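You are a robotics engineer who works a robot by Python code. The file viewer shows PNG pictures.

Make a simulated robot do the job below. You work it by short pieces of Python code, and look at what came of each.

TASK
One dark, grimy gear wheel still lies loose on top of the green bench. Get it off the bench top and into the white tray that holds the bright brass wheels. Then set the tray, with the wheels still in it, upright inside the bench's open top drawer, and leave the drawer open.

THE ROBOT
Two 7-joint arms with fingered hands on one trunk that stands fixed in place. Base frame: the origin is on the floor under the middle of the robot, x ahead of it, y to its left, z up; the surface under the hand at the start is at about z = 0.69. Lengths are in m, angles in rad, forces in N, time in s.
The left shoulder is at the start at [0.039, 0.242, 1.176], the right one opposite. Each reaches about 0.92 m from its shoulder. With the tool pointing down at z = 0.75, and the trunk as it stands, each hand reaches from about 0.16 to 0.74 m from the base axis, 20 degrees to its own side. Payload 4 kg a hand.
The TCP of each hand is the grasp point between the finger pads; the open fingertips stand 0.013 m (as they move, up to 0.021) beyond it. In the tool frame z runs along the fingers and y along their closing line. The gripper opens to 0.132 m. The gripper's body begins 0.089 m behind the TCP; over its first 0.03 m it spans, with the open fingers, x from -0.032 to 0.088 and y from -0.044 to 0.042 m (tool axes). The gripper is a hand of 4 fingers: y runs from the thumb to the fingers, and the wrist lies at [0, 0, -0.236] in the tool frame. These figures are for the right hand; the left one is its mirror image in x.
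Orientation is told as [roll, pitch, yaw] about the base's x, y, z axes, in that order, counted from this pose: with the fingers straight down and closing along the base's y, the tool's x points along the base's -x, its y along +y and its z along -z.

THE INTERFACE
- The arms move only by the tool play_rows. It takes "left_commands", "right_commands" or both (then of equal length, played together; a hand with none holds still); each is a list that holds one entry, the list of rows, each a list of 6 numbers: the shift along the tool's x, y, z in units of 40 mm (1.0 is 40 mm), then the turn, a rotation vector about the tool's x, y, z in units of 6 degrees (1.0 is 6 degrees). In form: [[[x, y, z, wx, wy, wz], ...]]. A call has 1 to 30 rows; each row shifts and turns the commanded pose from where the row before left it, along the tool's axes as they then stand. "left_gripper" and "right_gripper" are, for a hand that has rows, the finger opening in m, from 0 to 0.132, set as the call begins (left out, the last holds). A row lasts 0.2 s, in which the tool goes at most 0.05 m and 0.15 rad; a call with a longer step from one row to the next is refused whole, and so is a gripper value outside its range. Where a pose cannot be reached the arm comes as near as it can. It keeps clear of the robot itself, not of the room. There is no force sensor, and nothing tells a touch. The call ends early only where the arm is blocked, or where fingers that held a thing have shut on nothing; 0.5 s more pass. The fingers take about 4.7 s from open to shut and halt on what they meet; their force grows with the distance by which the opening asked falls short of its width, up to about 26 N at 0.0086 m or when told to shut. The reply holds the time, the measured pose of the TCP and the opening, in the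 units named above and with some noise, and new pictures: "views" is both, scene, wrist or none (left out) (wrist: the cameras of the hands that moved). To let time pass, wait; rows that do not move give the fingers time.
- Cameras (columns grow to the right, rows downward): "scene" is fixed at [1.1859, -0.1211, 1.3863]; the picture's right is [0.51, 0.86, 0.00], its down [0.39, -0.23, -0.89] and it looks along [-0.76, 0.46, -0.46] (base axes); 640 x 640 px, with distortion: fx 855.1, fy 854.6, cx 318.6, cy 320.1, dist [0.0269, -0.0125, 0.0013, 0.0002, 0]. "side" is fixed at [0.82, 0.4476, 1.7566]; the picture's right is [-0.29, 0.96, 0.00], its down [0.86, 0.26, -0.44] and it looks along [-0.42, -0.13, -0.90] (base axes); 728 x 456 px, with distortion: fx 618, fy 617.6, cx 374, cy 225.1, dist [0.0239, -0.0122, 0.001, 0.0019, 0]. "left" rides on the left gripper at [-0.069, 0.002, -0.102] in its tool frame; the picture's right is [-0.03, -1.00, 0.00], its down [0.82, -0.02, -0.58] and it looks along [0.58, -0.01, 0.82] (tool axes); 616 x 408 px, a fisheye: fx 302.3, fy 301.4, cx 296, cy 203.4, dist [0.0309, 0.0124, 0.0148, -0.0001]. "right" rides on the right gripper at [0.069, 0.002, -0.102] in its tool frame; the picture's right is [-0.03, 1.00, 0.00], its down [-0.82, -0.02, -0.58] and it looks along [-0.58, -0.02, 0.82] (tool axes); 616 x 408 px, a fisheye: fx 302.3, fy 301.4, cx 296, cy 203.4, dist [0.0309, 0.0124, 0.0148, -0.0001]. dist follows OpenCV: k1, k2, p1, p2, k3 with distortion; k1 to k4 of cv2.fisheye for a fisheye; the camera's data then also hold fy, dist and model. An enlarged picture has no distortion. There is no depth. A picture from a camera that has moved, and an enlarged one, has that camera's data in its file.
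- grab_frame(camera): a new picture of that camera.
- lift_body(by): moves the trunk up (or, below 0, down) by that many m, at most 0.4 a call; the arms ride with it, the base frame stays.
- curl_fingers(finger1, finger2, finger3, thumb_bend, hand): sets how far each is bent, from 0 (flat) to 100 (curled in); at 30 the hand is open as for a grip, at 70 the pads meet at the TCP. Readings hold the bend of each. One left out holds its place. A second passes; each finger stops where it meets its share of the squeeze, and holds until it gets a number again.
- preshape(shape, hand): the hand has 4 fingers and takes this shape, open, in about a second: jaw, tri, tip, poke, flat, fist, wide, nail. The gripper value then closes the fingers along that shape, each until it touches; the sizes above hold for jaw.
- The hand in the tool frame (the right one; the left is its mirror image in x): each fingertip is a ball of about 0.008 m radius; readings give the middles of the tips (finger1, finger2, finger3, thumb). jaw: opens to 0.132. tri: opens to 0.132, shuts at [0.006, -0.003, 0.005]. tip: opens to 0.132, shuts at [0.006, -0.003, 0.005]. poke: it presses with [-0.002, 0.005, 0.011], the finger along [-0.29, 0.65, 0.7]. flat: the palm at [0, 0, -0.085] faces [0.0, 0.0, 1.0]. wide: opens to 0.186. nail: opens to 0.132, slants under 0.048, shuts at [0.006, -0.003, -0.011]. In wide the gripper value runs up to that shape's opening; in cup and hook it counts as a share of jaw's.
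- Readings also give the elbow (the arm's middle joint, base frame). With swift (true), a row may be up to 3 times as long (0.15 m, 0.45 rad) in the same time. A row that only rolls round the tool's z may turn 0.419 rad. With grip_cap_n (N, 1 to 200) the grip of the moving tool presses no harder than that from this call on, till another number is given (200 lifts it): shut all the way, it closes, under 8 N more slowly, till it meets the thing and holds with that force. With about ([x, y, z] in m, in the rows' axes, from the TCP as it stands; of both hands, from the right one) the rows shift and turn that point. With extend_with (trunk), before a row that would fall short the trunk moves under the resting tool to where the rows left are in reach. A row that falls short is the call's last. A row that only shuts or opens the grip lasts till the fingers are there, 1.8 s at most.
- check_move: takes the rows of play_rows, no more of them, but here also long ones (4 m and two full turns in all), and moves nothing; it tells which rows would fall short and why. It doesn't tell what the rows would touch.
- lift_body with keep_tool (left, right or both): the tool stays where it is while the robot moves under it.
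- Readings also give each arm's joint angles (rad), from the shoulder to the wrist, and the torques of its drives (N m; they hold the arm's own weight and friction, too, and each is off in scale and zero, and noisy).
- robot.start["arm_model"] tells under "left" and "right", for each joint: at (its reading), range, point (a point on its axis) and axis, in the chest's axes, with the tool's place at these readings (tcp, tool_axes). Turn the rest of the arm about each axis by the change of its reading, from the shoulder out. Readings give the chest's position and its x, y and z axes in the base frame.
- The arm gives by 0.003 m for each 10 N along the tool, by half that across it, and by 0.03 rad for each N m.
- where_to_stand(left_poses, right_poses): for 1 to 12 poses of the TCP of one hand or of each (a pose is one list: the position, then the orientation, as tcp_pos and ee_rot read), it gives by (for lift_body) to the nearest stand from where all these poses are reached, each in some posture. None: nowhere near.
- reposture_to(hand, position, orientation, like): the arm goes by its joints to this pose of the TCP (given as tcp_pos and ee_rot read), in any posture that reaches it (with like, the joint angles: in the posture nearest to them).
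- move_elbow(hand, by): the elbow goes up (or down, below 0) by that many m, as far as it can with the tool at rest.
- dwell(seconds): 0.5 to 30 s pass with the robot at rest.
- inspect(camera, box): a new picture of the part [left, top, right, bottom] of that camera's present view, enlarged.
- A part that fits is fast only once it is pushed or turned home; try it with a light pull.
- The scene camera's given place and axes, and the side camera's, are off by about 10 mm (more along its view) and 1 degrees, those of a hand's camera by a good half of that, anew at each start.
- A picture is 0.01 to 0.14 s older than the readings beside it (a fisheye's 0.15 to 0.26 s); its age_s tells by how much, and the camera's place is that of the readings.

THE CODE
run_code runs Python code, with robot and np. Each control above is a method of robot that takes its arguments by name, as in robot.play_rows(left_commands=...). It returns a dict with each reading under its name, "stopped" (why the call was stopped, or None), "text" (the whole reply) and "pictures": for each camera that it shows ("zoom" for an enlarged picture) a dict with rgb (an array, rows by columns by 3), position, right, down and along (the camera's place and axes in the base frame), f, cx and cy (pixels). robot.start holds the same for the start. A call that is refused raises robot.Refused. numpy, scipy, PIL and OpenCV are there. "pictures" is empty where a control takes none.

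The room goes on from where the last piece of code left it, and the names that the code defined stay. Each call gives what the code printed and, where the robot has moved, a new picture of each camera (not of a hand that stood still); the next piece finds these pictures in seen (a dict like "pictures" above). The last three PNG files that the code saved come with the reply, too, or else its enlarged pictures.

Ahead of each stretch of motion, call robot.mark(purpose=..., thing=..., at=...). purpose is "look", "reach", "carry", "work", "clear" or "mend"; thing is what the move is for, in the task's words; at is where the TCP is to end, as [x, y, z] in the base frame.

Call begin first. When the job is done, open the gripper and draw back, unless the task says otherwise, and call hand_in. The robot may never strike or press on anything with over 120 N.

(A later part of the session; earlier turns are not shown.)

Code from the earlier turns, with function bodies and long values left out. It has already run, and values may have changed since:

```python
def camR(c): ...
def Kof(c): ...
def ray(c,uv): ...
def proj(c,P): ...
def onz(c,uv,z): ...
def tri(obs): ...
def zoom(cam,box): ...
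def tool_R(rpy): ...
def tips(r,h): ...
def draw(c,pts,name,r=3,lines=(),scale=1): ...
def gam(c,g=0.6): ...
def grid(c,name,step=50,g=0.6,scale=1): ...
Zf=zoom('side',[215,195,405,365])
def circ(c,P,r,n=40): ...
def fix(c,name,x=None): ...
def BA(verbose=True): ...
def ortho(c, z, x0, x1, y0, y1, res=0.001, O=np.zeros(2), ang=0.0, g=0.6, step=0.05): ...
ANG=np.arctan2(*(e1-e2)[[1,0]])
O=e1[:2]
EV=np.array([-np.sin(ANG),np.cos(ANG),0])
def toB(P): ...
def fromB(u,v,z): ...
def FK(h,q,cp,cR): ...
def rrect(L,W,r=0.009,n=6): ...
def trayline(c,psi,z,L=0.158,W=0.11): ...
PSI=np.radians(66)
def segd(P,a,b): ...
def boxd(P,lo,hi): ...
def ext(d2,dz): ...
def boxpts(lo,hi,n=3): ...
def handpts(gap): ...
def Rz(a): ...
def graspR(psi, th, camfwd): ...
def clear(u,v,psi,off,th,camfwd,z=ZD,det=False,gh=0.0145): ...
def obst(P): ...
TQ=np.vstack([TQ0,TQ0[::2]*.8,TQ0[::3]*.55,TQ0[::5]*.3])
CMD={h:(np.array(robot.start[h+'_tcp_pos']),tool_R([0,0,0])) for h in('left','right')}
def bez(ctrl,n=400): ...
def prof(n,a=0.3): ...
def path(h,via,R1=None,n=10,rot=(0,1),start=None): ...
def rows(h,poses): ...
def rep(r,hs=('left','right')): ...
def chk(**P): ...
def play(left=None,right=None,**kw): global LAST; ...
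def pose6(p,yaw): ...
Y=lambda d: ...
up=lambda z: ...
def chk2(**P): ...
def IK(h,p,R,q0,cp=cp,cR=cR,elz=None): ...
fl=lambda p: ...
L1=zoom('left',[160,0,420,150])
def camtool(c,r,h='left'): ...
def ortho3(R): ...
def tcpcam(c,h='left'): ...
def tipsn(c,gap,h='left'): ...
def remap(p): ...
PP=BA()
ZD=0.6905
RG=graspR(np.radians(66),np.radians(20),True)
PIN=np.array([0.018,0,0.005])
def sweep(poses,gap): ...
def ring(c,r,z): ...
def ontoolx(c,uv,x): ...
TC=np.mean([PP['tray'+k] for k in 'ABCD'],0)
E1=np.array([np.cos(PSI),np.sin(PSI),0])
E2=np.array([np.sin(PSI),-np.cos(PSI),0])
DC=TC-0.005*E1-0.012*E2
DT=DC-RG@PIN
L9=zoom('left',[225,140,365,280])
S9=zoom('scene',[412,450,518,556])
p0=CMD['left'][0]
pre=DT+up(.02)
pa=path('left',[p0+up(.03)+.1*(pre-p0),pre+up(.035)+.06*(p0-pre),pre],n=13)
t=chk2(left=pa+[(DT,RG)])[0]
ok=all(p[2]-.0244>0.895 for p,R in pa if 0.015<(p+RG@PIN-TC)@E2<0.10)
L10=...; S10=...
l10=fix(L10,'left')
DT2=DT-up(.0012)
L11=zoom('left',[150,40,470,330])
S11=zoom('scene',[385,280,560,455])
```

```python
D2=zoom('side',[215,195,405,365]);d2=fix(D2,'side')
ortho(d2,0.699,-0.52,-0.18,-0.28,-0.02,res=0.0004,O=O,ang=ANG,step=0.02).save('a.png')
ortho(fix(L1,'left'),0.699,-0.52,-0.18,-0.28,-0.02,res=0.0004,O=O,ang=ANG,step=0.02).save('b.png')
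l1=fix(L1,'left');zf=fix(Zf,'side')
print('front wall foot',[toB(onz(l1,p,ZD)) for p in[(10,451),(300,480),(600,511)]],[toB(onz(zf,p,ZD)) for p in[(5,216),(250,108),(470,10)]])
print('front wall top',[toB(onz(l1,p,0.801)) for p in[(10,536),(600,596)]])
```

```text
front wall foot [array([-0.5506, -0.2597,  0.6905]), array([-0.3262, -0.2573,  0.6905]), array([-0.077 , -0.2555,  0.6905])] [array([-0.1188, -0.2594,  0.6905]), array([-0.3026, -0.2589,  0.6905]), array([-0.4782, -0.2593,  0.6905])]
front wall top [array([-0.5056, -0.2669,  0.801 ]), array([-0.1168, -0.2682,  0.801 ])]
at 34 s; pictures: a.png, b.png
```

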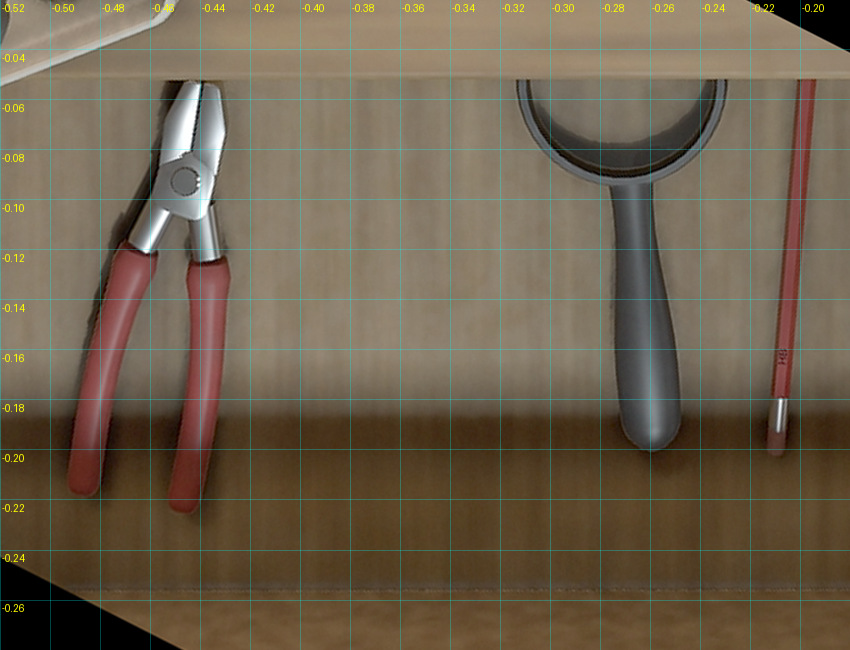

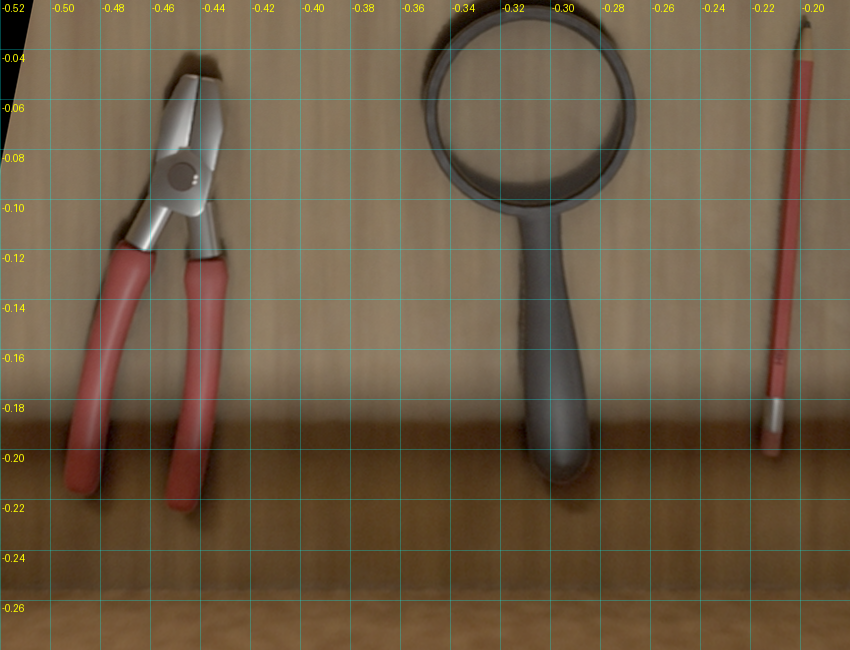

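```python
TG=TC+0.0008*E2-0.003*E1;TG[2]=0.860+0.017+0.005
RT=Y(66.1)
p0=CMD['left'][0];pre=TG+up(.034)
pa=path('left',[p0+up(.028),pre],RT,n=7,rot=(0.15,1))
robot.mark(purpose='reach',thing='white tray',at=fl(TG))
r=play(left=pa,left_gripper=0.132)
r=robot.preshape(shape='jaw',hand='left');LAST=r;rep(r,['left'])
L12=robot.grab_frame(camera='left')['pictures']['left'];print(tcpcam(L12)[0],CMD['left'][0])
draw(gam(fix(L12,'left'),.5),[],'a.png',lines=[trayline(TC,PSI,.8845)],scale=2)
```

```text
t 35.5 stopped None chest [0.0203, 0.0008, 1.1761]
left [0.5168, 0.4724, 0.9148] [0.004, 0.0, 1.155] err [ 0.0013  0.0005 -0.0012] gap 0.1211 tri [32.0, 32.0, 32.0, 34.0]
  tips [[-0.018, 0.0716, 0.0055], [0.0176, 0.0713, 0.0044], [0.0172, -0.0708, 0.0049], [-0.0177, -0.0705, 0.0053]]
  q [1.552, 1.189, -1.51, 1.55, -1.606, 1.548, -0.056] tau [19.18, 1.16, 10.61, 0.92, -0.06, -0.15, 0.07] elbow [0.198, 0.5586, 1.1627]
t 36.5 stopped None chest [0.0204, 0.0008, 1.1761]
left [0.5168, 0.4724, 0.9146] [0.004, -0.002, 1.155] err [ 0.0013  0.0005 -0.0014] gap 0.1315 jaw [30.0, 29.0, 30.0, 30.0]
  tips [[-0.0179, 0.0736, 0.0062], [0.0172, 0.0739, 0.0053], [0.0188, -0.0743, 0.0056], [-0.0176, -0.0733, 0.0044]]
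  q [1.552, 1.189, -1.51, 1.552, -1.606, 1.548, -0.056] tau [19.75, 1.96, 11.13, 0.66, -0.04, -0.03, 0.06] elbow [0.198, 0.5586, 1.1627]
[0.5149 0.4734 0.9147] [0.5155 0.4719 0.916 ]
at 36 s; pictures: scene, left, side, a.png
```

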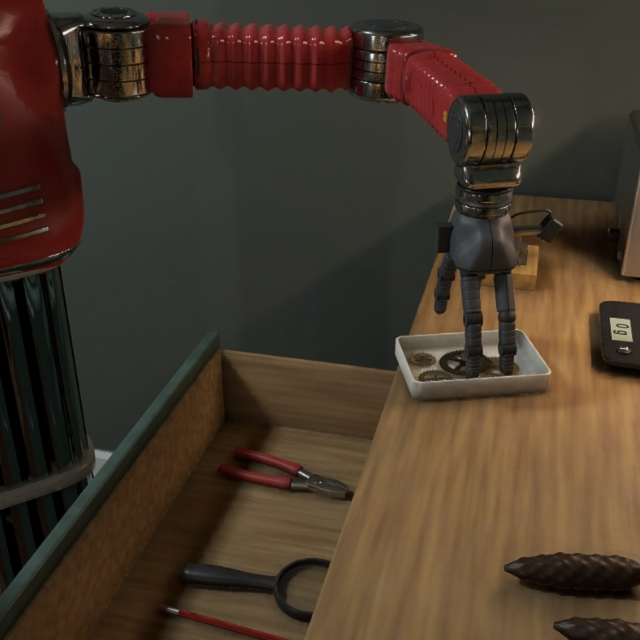

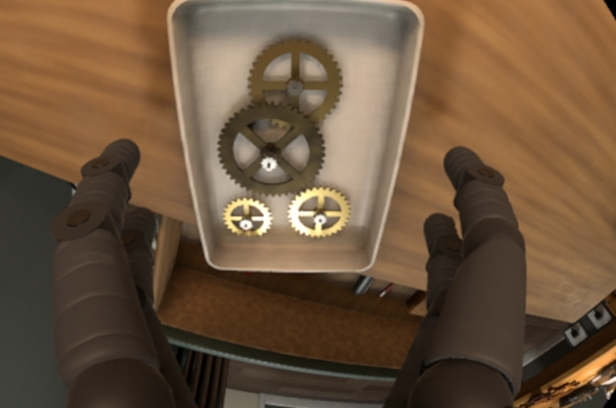

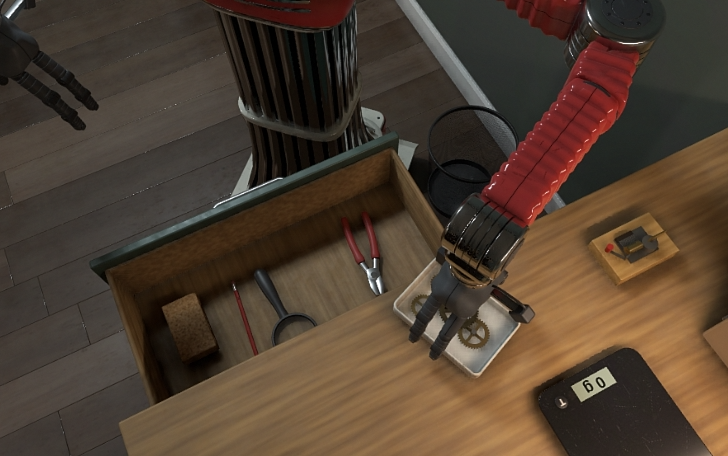

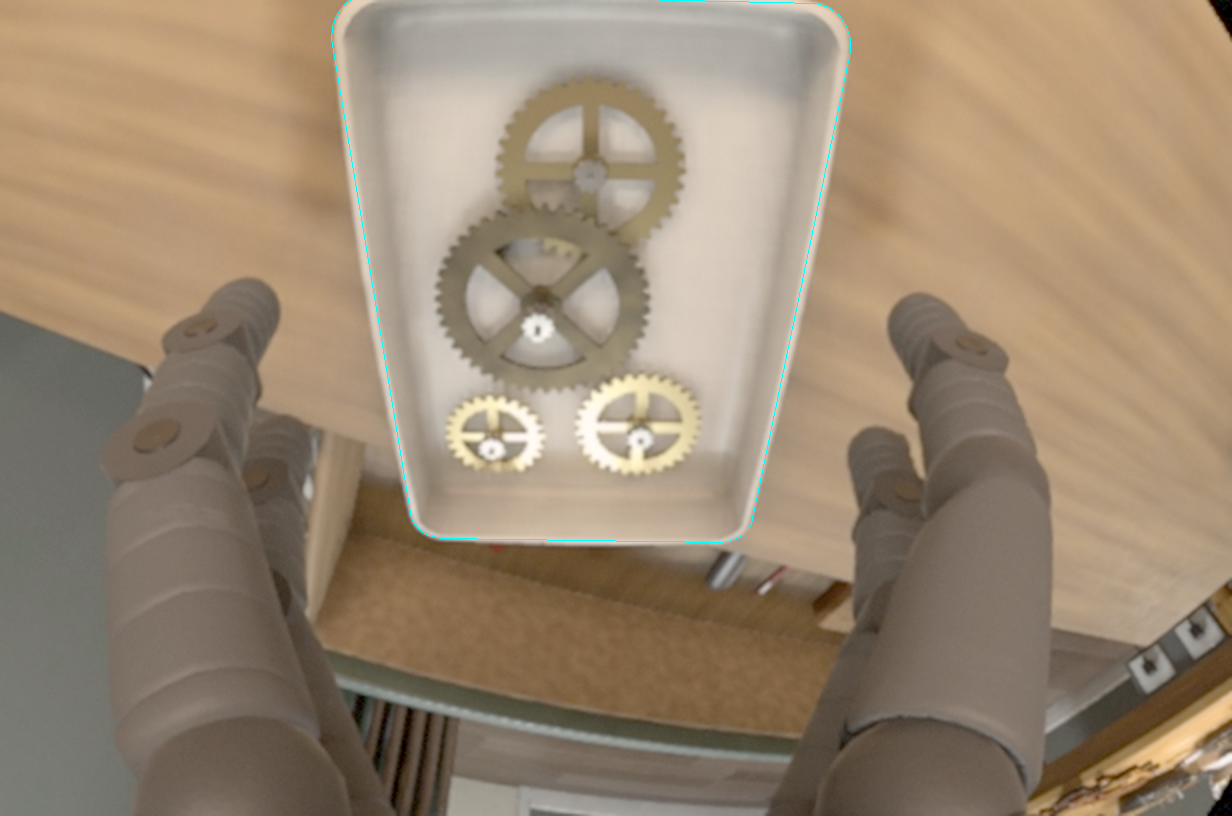

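```python
robot.mark(purpose='reach',thing='white tray',at=fl(TG))
r=play(left=path('left',[TG],n=4))
Lx=robot.grab_frame(camera='left')['pictures']['left']
draw(gam(fix(Lx,'left'),.5),[],'a.png',lines=[trayline(TC,PSI,.8845)],scale=2)
print(tcpcam(Lx)[0],CMD['left'][0])
```

```text
t 37.6 stopped None chest [0.0203, 0.0008, 1.1761]
left [0.5156, 0.4721, 0.881] [0.004, -0.002, 1.155] err [ 0.0001  0.0002 -0.001 ] gap 0.1315 jaw [30.0, 29.0, 30.0, 30.0]
  tips [[-0.0179, 0.0736, 0.0062], [0.0172, 0.0739, 0.0053], [0.0188, -0.0743, 0.0056], [-0.0176, -0.0733, 0.0044]]
  q [1.492, 1.18, -1.525, 1.539, -1.628, 1.478, -0.056] tau [19.69, 2.57, 10.97, 0.76, -0.07, -0.13, 0.08] elbow [0.2013, 0.5554, 1.153]
[0.5171 0.4727 0.8806] [0.5155 0.4719 0.882 ]
at 38 s; pictures: scene, left, side, a.png
```

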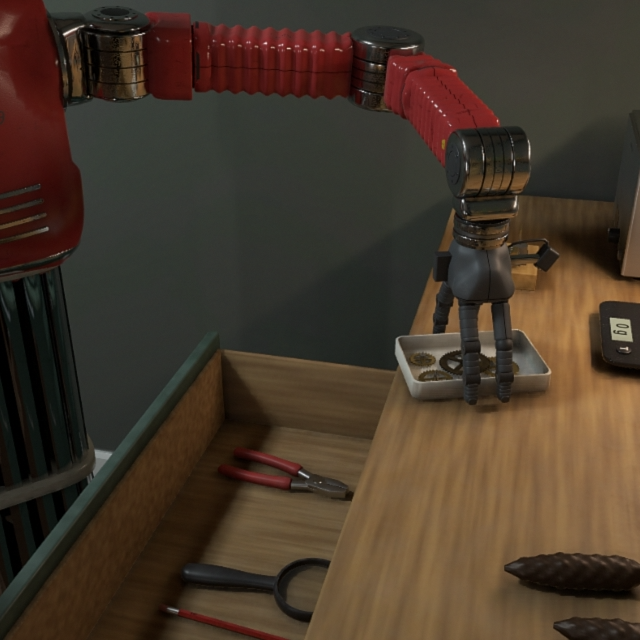

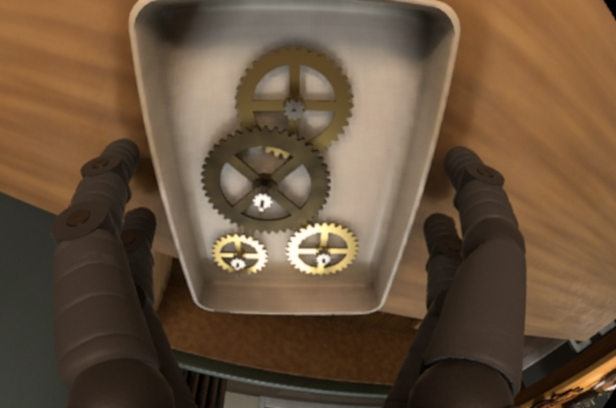

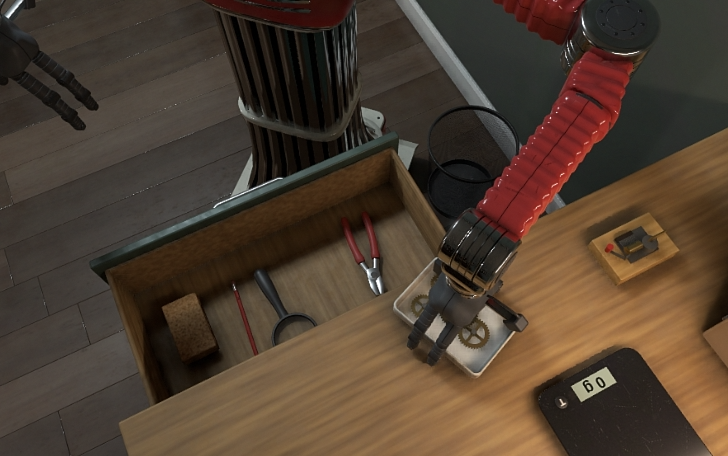

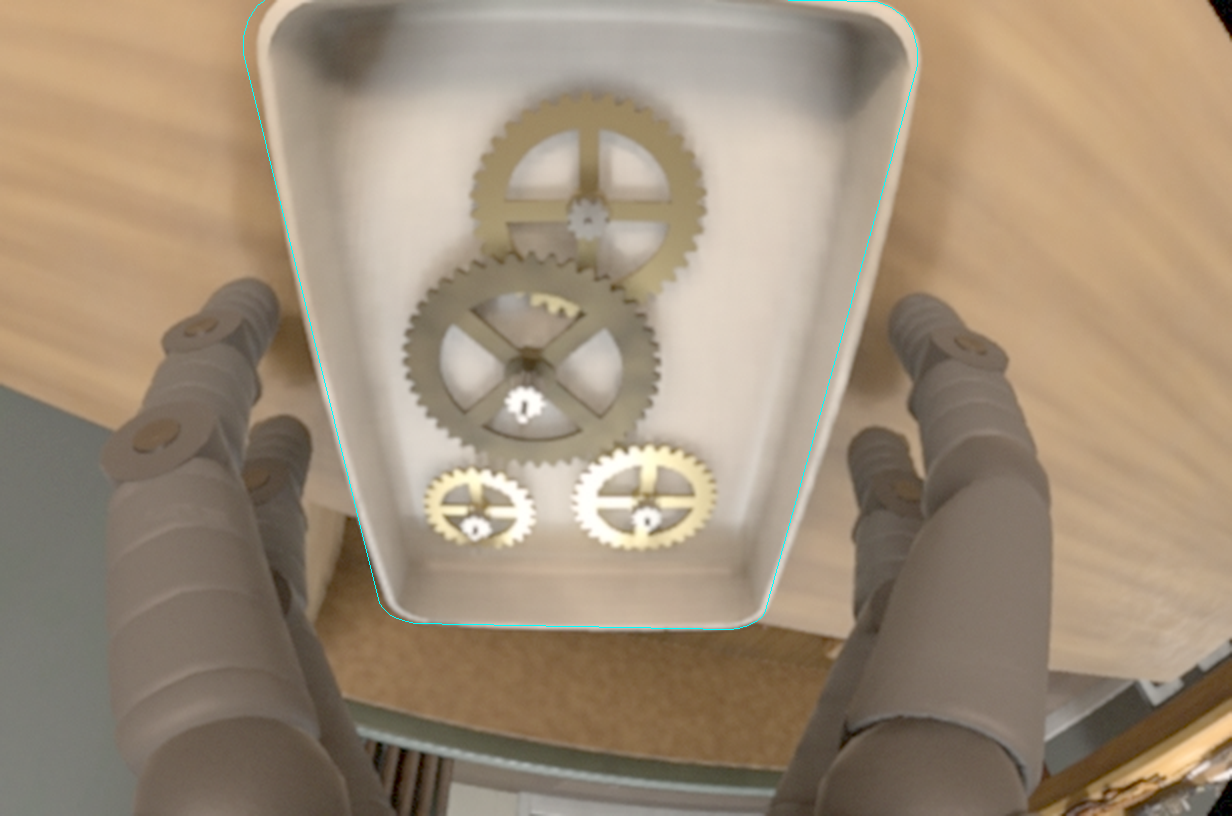

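```python
r=play(left=[CMD['left']]*2,left_gripper=0.09,grip_cap_n=24)
ZG=0.8810
PLc=fromB(-0.352,-0.169,0);YP=np.degrees(ANG)+90
RP=Y(YP);PT=PLc-0.003*EV;PT[2]=ZD+(TG[2]-0.860)
p0=CMD['left'][0]
pl=path('left',[p0+up(.025)],n=4)
pre=PT+up(.045)
pa=path('left',[p0+up(.05)+.15*(PT-p0)*[1,1,0],np.r_[(PT+.05*(p0-PT))[:2],0.945],np.r_[PT[:2],0.88],pre],RP,n=22,rot=(0,0.62),start=pl[-1])
def traysweep(poses):
    H,hr=handpts(.11)
    for p,R in poses:
        Tq=np.c_[TQ[:,0]-.003,TQ[:,1],np.full(len(TQ),.022)];Tq=np.vstack([Tq,Tq-[0,0,.025]])@R.T+p
        d={'T'+k:v.min() for k,v in obst(toB(Tq)).items()};d.update({k:(v-hr).min() for k,v in obst(toB(H@R.T+p)).items()})
        print(toB(p),{k:round(float(v),3) for k,v in d.items() if v<.035})
traysweep(pa+[(PT,RP)])
```

```text
t 39.0 stopped None chest [0.0203, 0.0008, 1.1761]
left [0.5156, 0.4723, 0.8813] [0.002, -0.002, 1.155] err [ 0.0001  0.0004 -0.0007] gap 0.1061 jaw [39.0, 39.0, 38.0, 38.0]
  tips [[-0.0181, 0.0589, 0.0057], [0.018, 0.0587, 0.0063], [0.0181, -0.0597, 0.0064], [-0.0184, -0.0611, 0.0062]]
  q [1.492, 1.182, -1.525, 1.541, -1.628, 1.477, -0.056] tau [19.56, 2.29, 10.52, 0.75, 0.01, -0.06, 0.13] elbow [0.2018, 0.5582, 1.1505]
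[-0.4907  0.0787  0.9086] {'Tbench': 0.027, 'bench': 0.034}
[-0.4881  0.0741  0.9111] {'Tbench': 0.029}
[-0.4835  0.0657  0.9149] {'Tbench': 0.033}
[-0.4762  0.0524  0.9196] {}
[-0.4662  0.0345  0.9241] {}
[-0.4544  0.0131  0.928 ] {}
[-0.4417 -0.0099  0.9305] {}
[-0.4289 -0.033   0.9318] {}
[-0.4161 -0.0562  0.9319] {}
[-0.4033 -0.0793  0.9306] {}
[-0.3906 -0.1022  0.9275] {}
[-0.3781 -0.1248  0.9216] {}
[-0.3667 -0.1453  0.9098] {}
[-0.3589 -0.1596  0.8892] {}
[-0.355  -0.1666  0.8641] {'Tfront': 0.025}
[-0.3532 -0.1698  0.838 ] {'Tfront': 0.011}
[-0.3524 -0.1712  0.8134] {'Tfront': 0.01}
[-0.3521 -0.1718  0.7925] {'Tfront': 0.009}
[-0.352  -0.1719  0.7768] {'Tfront': 0.009}
[-0.352  -0.172   0.7665] {'Tfront': 0.009}
[-0.352  -0.172   0.7608] {'Tmagn': 0.032, 'Tfront': 0.009}
[-0.352  -0.172   0.7575] {'Tmagn': 0.029, 'Tfront': 0.009}
[-0.352  -0.172   0.7125] {'Tpliers': 0.02, 'Tmagn': 0.008, 'Tfront': 0.009, 'pliers': 0.004, 'magn': 0.007, 'front': 0.033}
at 39 s; pictures: scene, left, side
```

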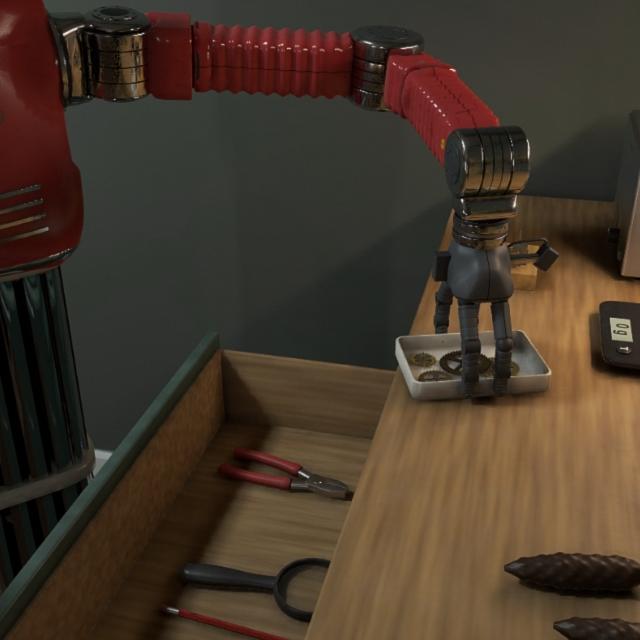

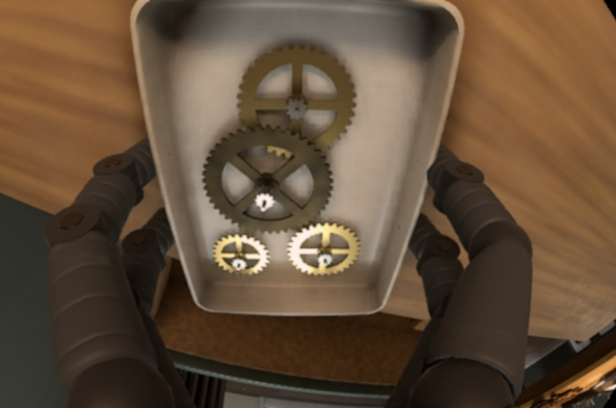

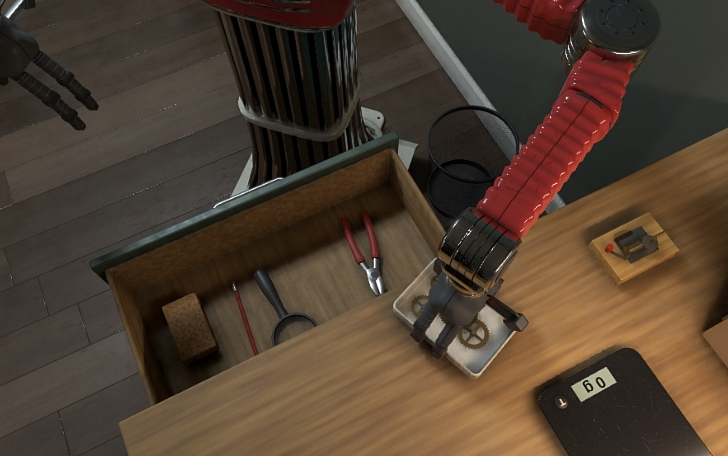

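```python
Lg=seen['left']
robot.mark(purpose='carry',thing='white tray with the wheels',at=fl(PT))
r=play(left=pl)
S12=zoom('scene',[385,260,560,435]);grid(S12,'b.png',g=.5)
pre=PT+up(.04)+.003*EV
pa=path('left',[p0+up(.045)+.15*(PT-p0)*[1,1,0],np.r_[(PT+.03*EV)[:2],0.94],np.r_[(PT+.025*EV)[:2],0.85],pre],RP,n=22,rot=(0,0.62))
traysweep(pa[8:]);print(chk2(left=pa+[(PT,RP)])[0])
```

```text
t 40.2 stopped None chest [0.0204, 0.0009, 1.1761]
left [0.5167, 0.4726, 0.907] [0.004, -0.002, 1.155] err [0.0012 0.0007 0.    ] gap 0.1059 jaw [39.0, 39.0, 38.0, 38.0]
  tips [[-0.0181, 0.0589, 0.0057], [0.018, 0.0587, 0.0063], [0.0181, -0.0597, 0.0064], [-0.0184, -0.0611, 0.0062]]
  q [1.529, 1.183, -1.501, 1.543, -1.614, 1.536, -0.058] tau [21.13, 0.79, 11.75, 0.34, 0.0, 0.04, 0.09] elbow [0.2017, 0.557, 1.1599]
[-0.4139 -0.0461  0.9248] {}
[-0.4006 -0.0671  0.9223] {}
[-0.3875 -0.0879  0.9175] {}
[-0.375  -0.1078  0.909 ] {}
[-0.3646 -0.1252  0.8946] {}
[-0.3578 -0.1379  0.8742] {}
[-0.3543 -0.1464  0.851 ] {}
[-0.3528 -0.1527  0.827 ] {'Tfront': 0.028}
[-0.3522 -0.1578  0.8041] {'Tfront': 0.023}
[-0.352  -0.1619  0.7848] {'Tfront': 0.019}
[-0.352  -0.1651  0.7703] {'Tfront': 0.016}
[-0.352  -0.1671  0.7608] {'Tmagn': 0.031, 'Tfront': 0.014}
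[-0.352  -0.1683  0.7555] {'Tmagn': 0.026, 'Tfront': 0.013}
[-0.352  -0.169   0.7525] {'Tpliers': 0.034, 'Tmagn': 0.023, 'Tfront': 0.012, 'pliers': 0.035, 'magn': 0.033}
every row is in reach
at 40 s; pictures: scene, left, side, b.png
```

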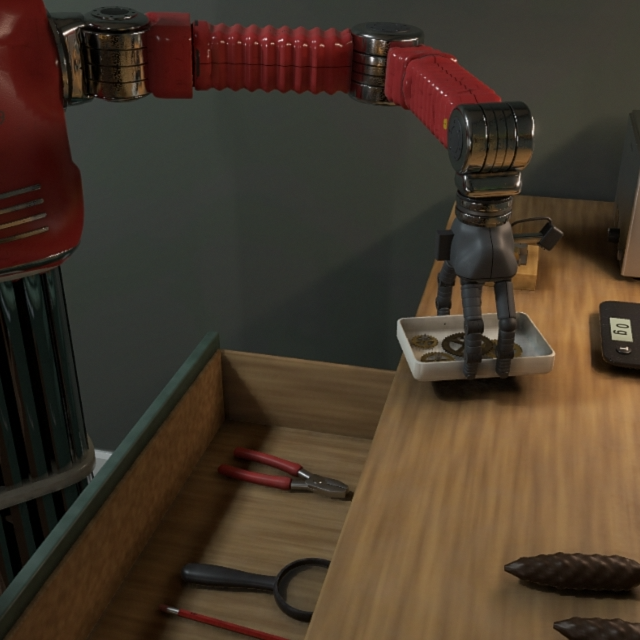

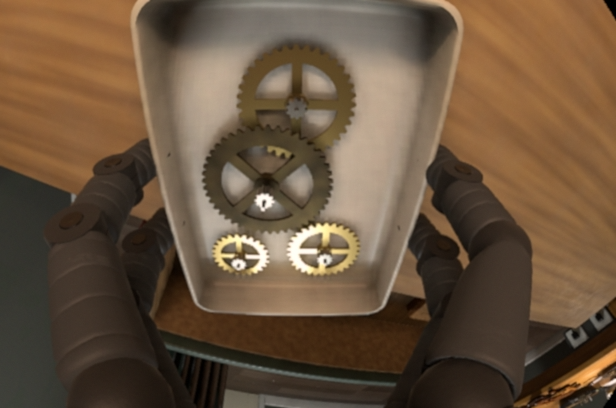

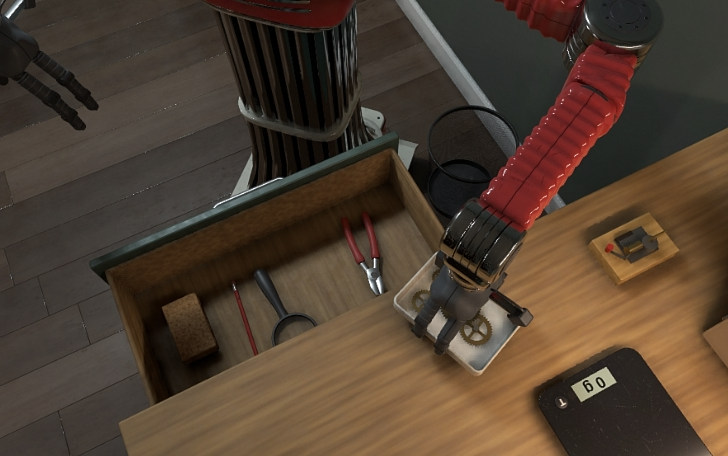

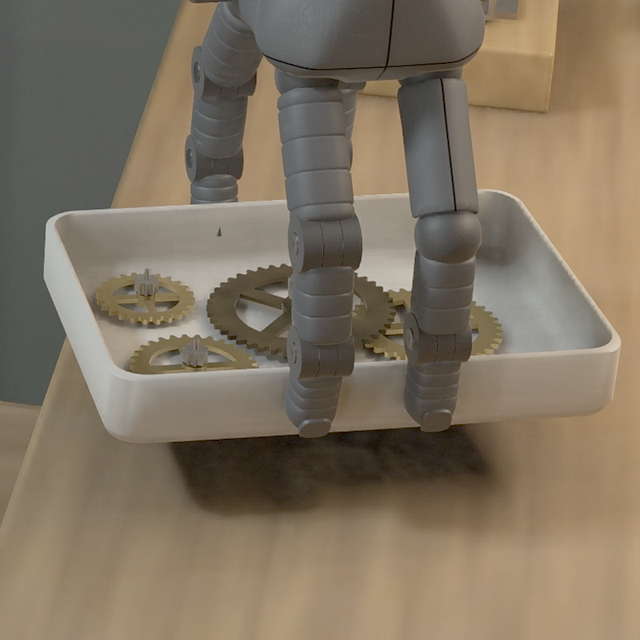

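```python
robot.mark(purpose='carry',thing='white tray with the wheels',at=fl(PT))
r=play(left=pa)
S13=zoom('scene',[110,400,350,640]);D13=zoom('side',[215,195,405,365])
c=CMD['left'][0]+.003*EV;zr=c[2]+0.0025
print(toB(tcpcam(robot.grab_frame(camera='left')['pictures']['left'])[0]),toB(np.array(r['left_tcp_pos'])),toB(CMD['left'][0]))
draw(gam(fix(S13,'scene'),.5),[],'a.png',lines=[trayline(c,np.radians(YP),zr),trayline(PLc,np.radians(YP),ZD+.005)],scale=1.3)
draw(gam(fix(D13,'side'),.5),[],'b.png',lines=[trayline(c,np.radians(YP),zr),trayline(PLc,np.radians(YP),ZD+.005)],scale=1.3)
```

```text
t 45.0 stopped None chest [0.0203, 0.0002, 1.1772]
left [0.4368, 0.1952, 0.7532] [-0.002, 0.003, 0.783] err [-0.0002 -0.0009  0.0007] gap 0.1059 jaw [39.0, 39.0, 38.0, 38.0]
  tips [[-0.0181, 0.0589, 0.0057], [0.018, 0.0587, 0.0063], [0.0181, -0.0597, 0.0064], [-0.0184, -0.0611, 0.0062]]
  q [1.267, 0.803, -1.648, 1.92, -1.941, 1.339, 0.382] tau [21.72, 1.68, 10.14, 2.49, 0.0, -0.09, 0.06] elbow [0.2872, 0.4756, 1.0746]
[-0.3512 -0.1673  0.7527] [-0.3515 -0.1698  0.7532] [-0.352  -0.169   0.7525]
at 45 s; pictures: scene, left, side, a.png, b.png
```

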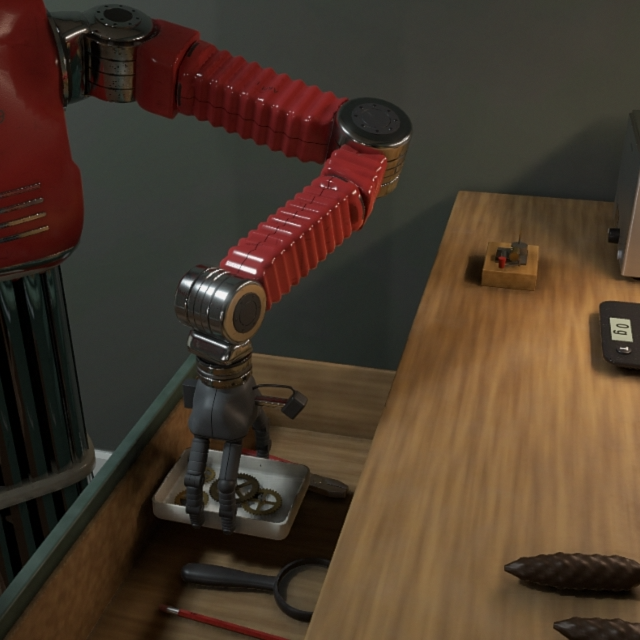

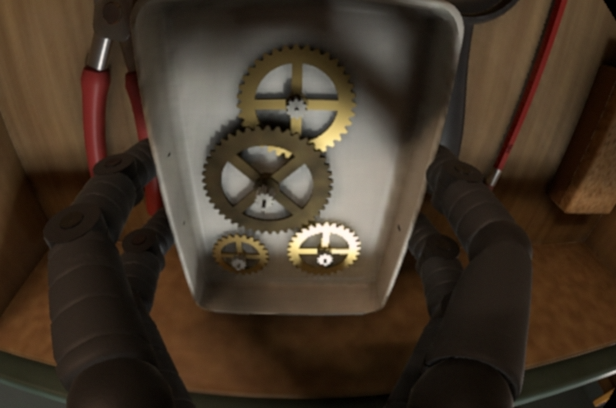

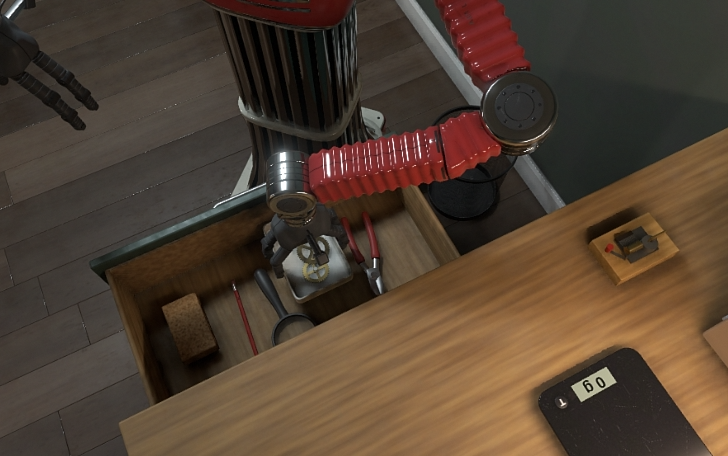

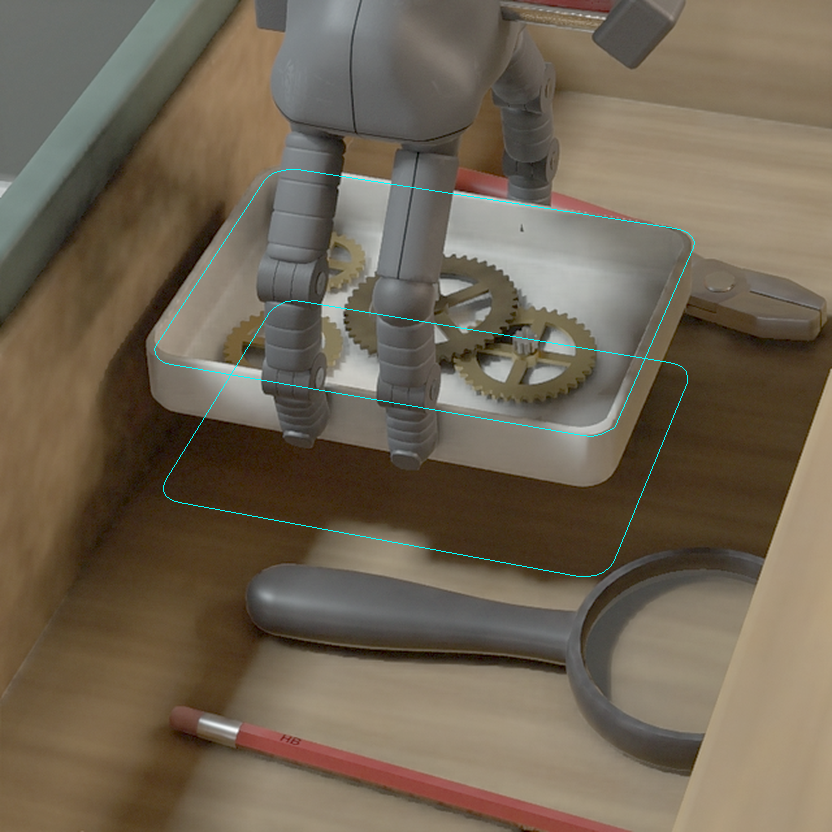

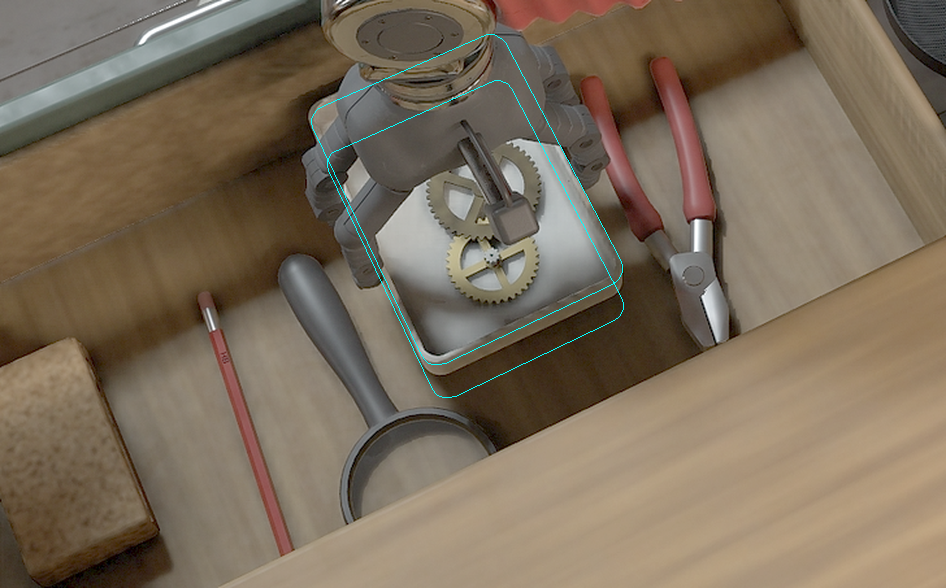

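```python
PT2=fromB(-0.3522,-0.171,0.7100)
robot.mark(purpose='carry',thing='white tray with the wheels',at=fl(PT2))
r=play(left=path('left',[PT2+up(.02),PT2],n=7))
S14=zoom('scene',[110,400,350,640]);D14=zoom('side',[215,195,405,365])
print(toB(tcpcam(robot.grab_frame(camera='left')['pictures']['left'])[0]),toB(np.array(r['left_tcp_pos'])),toB(CMD['left'][0]))
grid(S14,'a.png',g=.45,scale=1.3);grid(D14,'b.png',g=.45,scale=1.3)
```

```text
t 46.6 stopped None chest [0.0204, 0.0002, 1.1768]
left [0.4371, 0.1942, 0.7101] [-0.002, 0.003, 0.783] err [ 0.0016 -0.0006  0.0001] gap 0.106 jaw [39.0, 39.0, 38.0, 38.0]
  tips [[-0.0181, 0.0589, 0.0057], [0.018, 0.0587, 0.0063], [0.0181, -0.0597, 0.0064], [-0.0184, -0.0611, 0.0062]]
  q [1.22, 0.768, -1.693, 1.845, -1.991, 1.265, 0.375] tau [19.61, 1.9, 8.86, 2.32, -0.12, -0.29, 0.12] elbow [0.2876, 0.4662, 1.0597]
[-0.3505 -0.1694  0.7114] [-0.3506 -0.1703  0.7101] [-0.3522 -0.171   0.71  ]
at 47 s; pictures: scene, left, side, a.png, b.png
```

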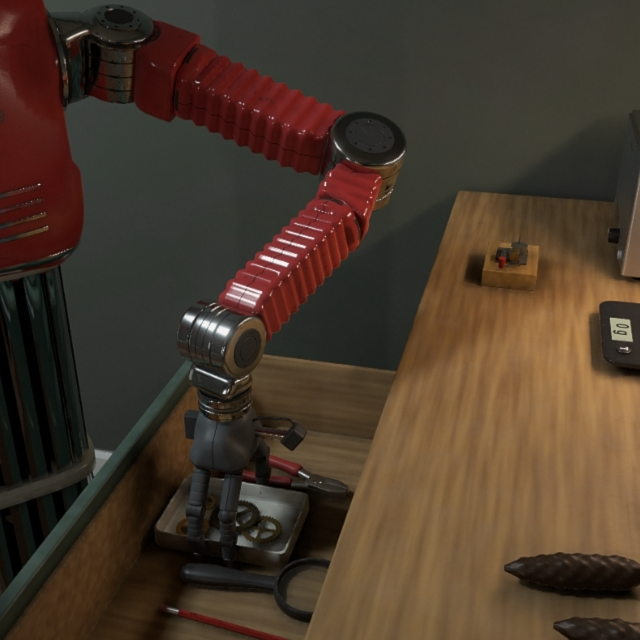

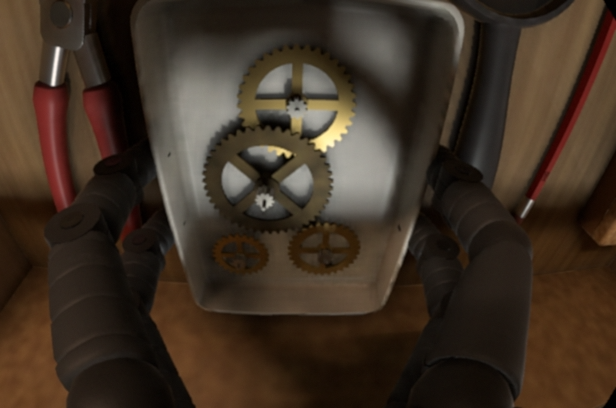

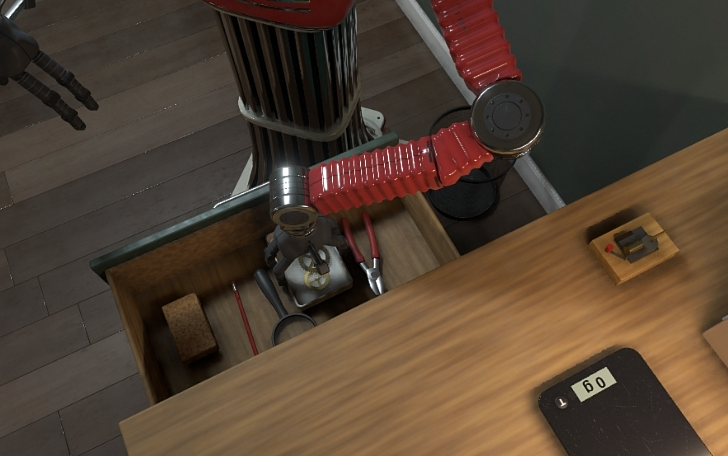

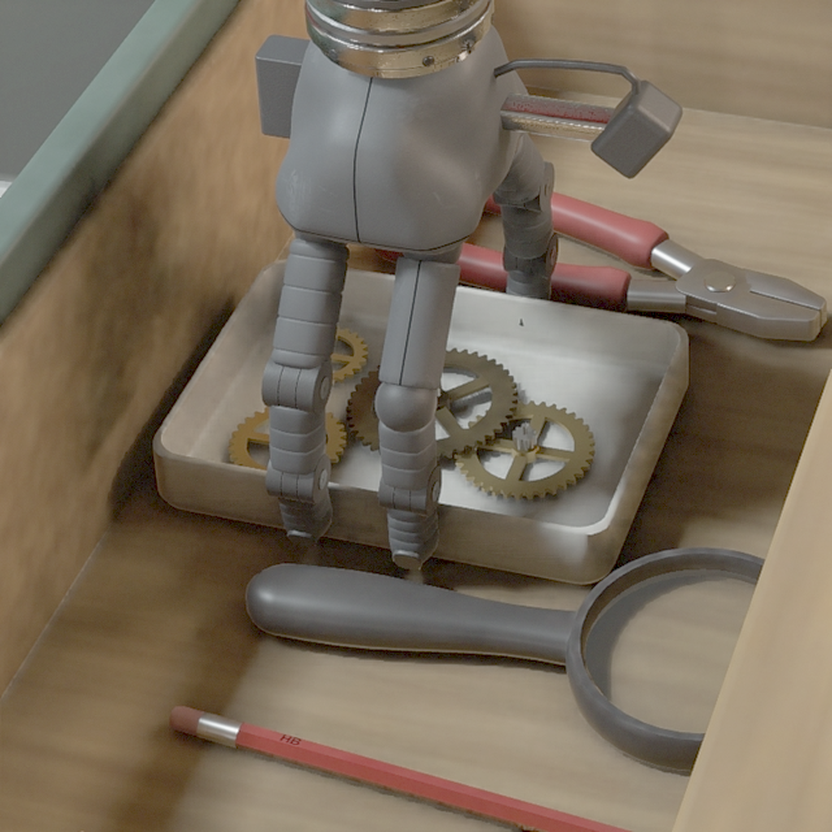

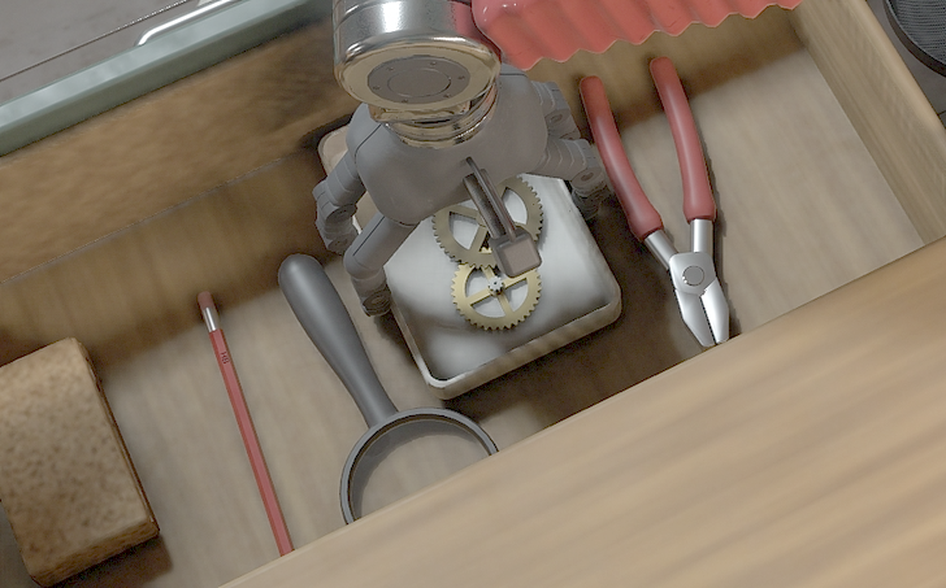

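```python
END=PT2+up(.27)+.01*EV
robot.mark(purpose='clear',thing='white tray with the wheels',at=fl(END))
r=play(left=[CMD['left']],left_gripper=0.118)
if not r['stopped'] and min(abs(t[1]) for t in r['left_fingertips'])>0.065:
    pa=path('left',[PT2+up(.12),END],n=13)
    r=play(left=pa[:4])
    if not r['stopped']: r=play(left=pa[4:],left_gripper=0.132)
    S15=zoom('scene',[110,400,350,640]);L15=zoom('left',[160,0,460,190])
    grid(S15,'a.png',g=.5,scale=1.3);grid(L15,'b.png',g=.5,scale=1.3)
    ortho(fix(L15,'left'),0.699,-0.52,-0.06,-0.28,-0.0,res=0.0005,O=O,ang=ANG,step=0.02).save('c.png')
```

```text
t 48.1 stopped None chest [0.0204, 0.0002, 1.1768]
left [0.4376, 0.1946, 0.7101] [-0.002, 0.003, 0.783] err [ 0.0021 -0.0002  0.0001] gap 0.1165 jaw [35.0, 35.0, 35.0, 35.0]
  tips [[-0.0179, 0.0666, 0.005], [0.018, 0.067, 0.0046], [0.0175, -0.0658, 0.0057], [-0.0174, -0.0676, 0.0052]]
  q [1.218, 0.768, -1.693, 1.845, -1.993, 1.264, 0.375] tau [21.4, 2.59, 9.65, 2.5, 0.06, -0.04, 0.08] elbow [0.2884, 0.4652, 1.0591]
t 49.4 stopped None chest [0.0204, 0.0002, 1.1768]
left [0.4359, 0.1965, 0.7725] [-0.002, 0.003, 0.787] err [-0.      0.0012 -0.0018] gap 0.1173 jaw [34.0, 34.0, 34.0, 35.0]
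  tips [[-0.0179, 0.0666, 0.005], [0.0174, 0.0671, 0.0051], [0.0184, -0.0669, 0.0052], [-0.0174, -0.0676, 0.0052]]
  q [1.304, 0.815, -1.635, 1.951, -1.908, 1.37, 0.391] tau [21.51, 1.63, 10.01, 1.93, 0.09, 0.02, 0.03] elbow [0.2881, 0.4796, 1.0869]
t 51.7 stopped None chest [0.0203, 0.0006, 1.1743]
left [0.4426, 0.2016, 0.981] [-0.001, 0.003, 0.783] err [ 0.0001 -0.0003  0.001 ] gap 0.1314 jaw [30.0, 30.0, 30.0, 30.0]
  tips [[-0.0169, 0.0745, 0.0048], [0.0186, 0.0743, 0.0053], [0.0174, -0.0742, 0.0053], [-0.0181, -0.0743, 0.0047]]
  q [1.648, 0.864, -1.443, 2.047, -1.508, 1.682, 0.4] tau [21.14, -0.13, 10.51, -0.01, 0.05, 0.04, 0.12] elbow [0.2938, 0.4908, 1.1772]
at 52 s; pictures: scene, left, side, a.png, b.png, c.png
```

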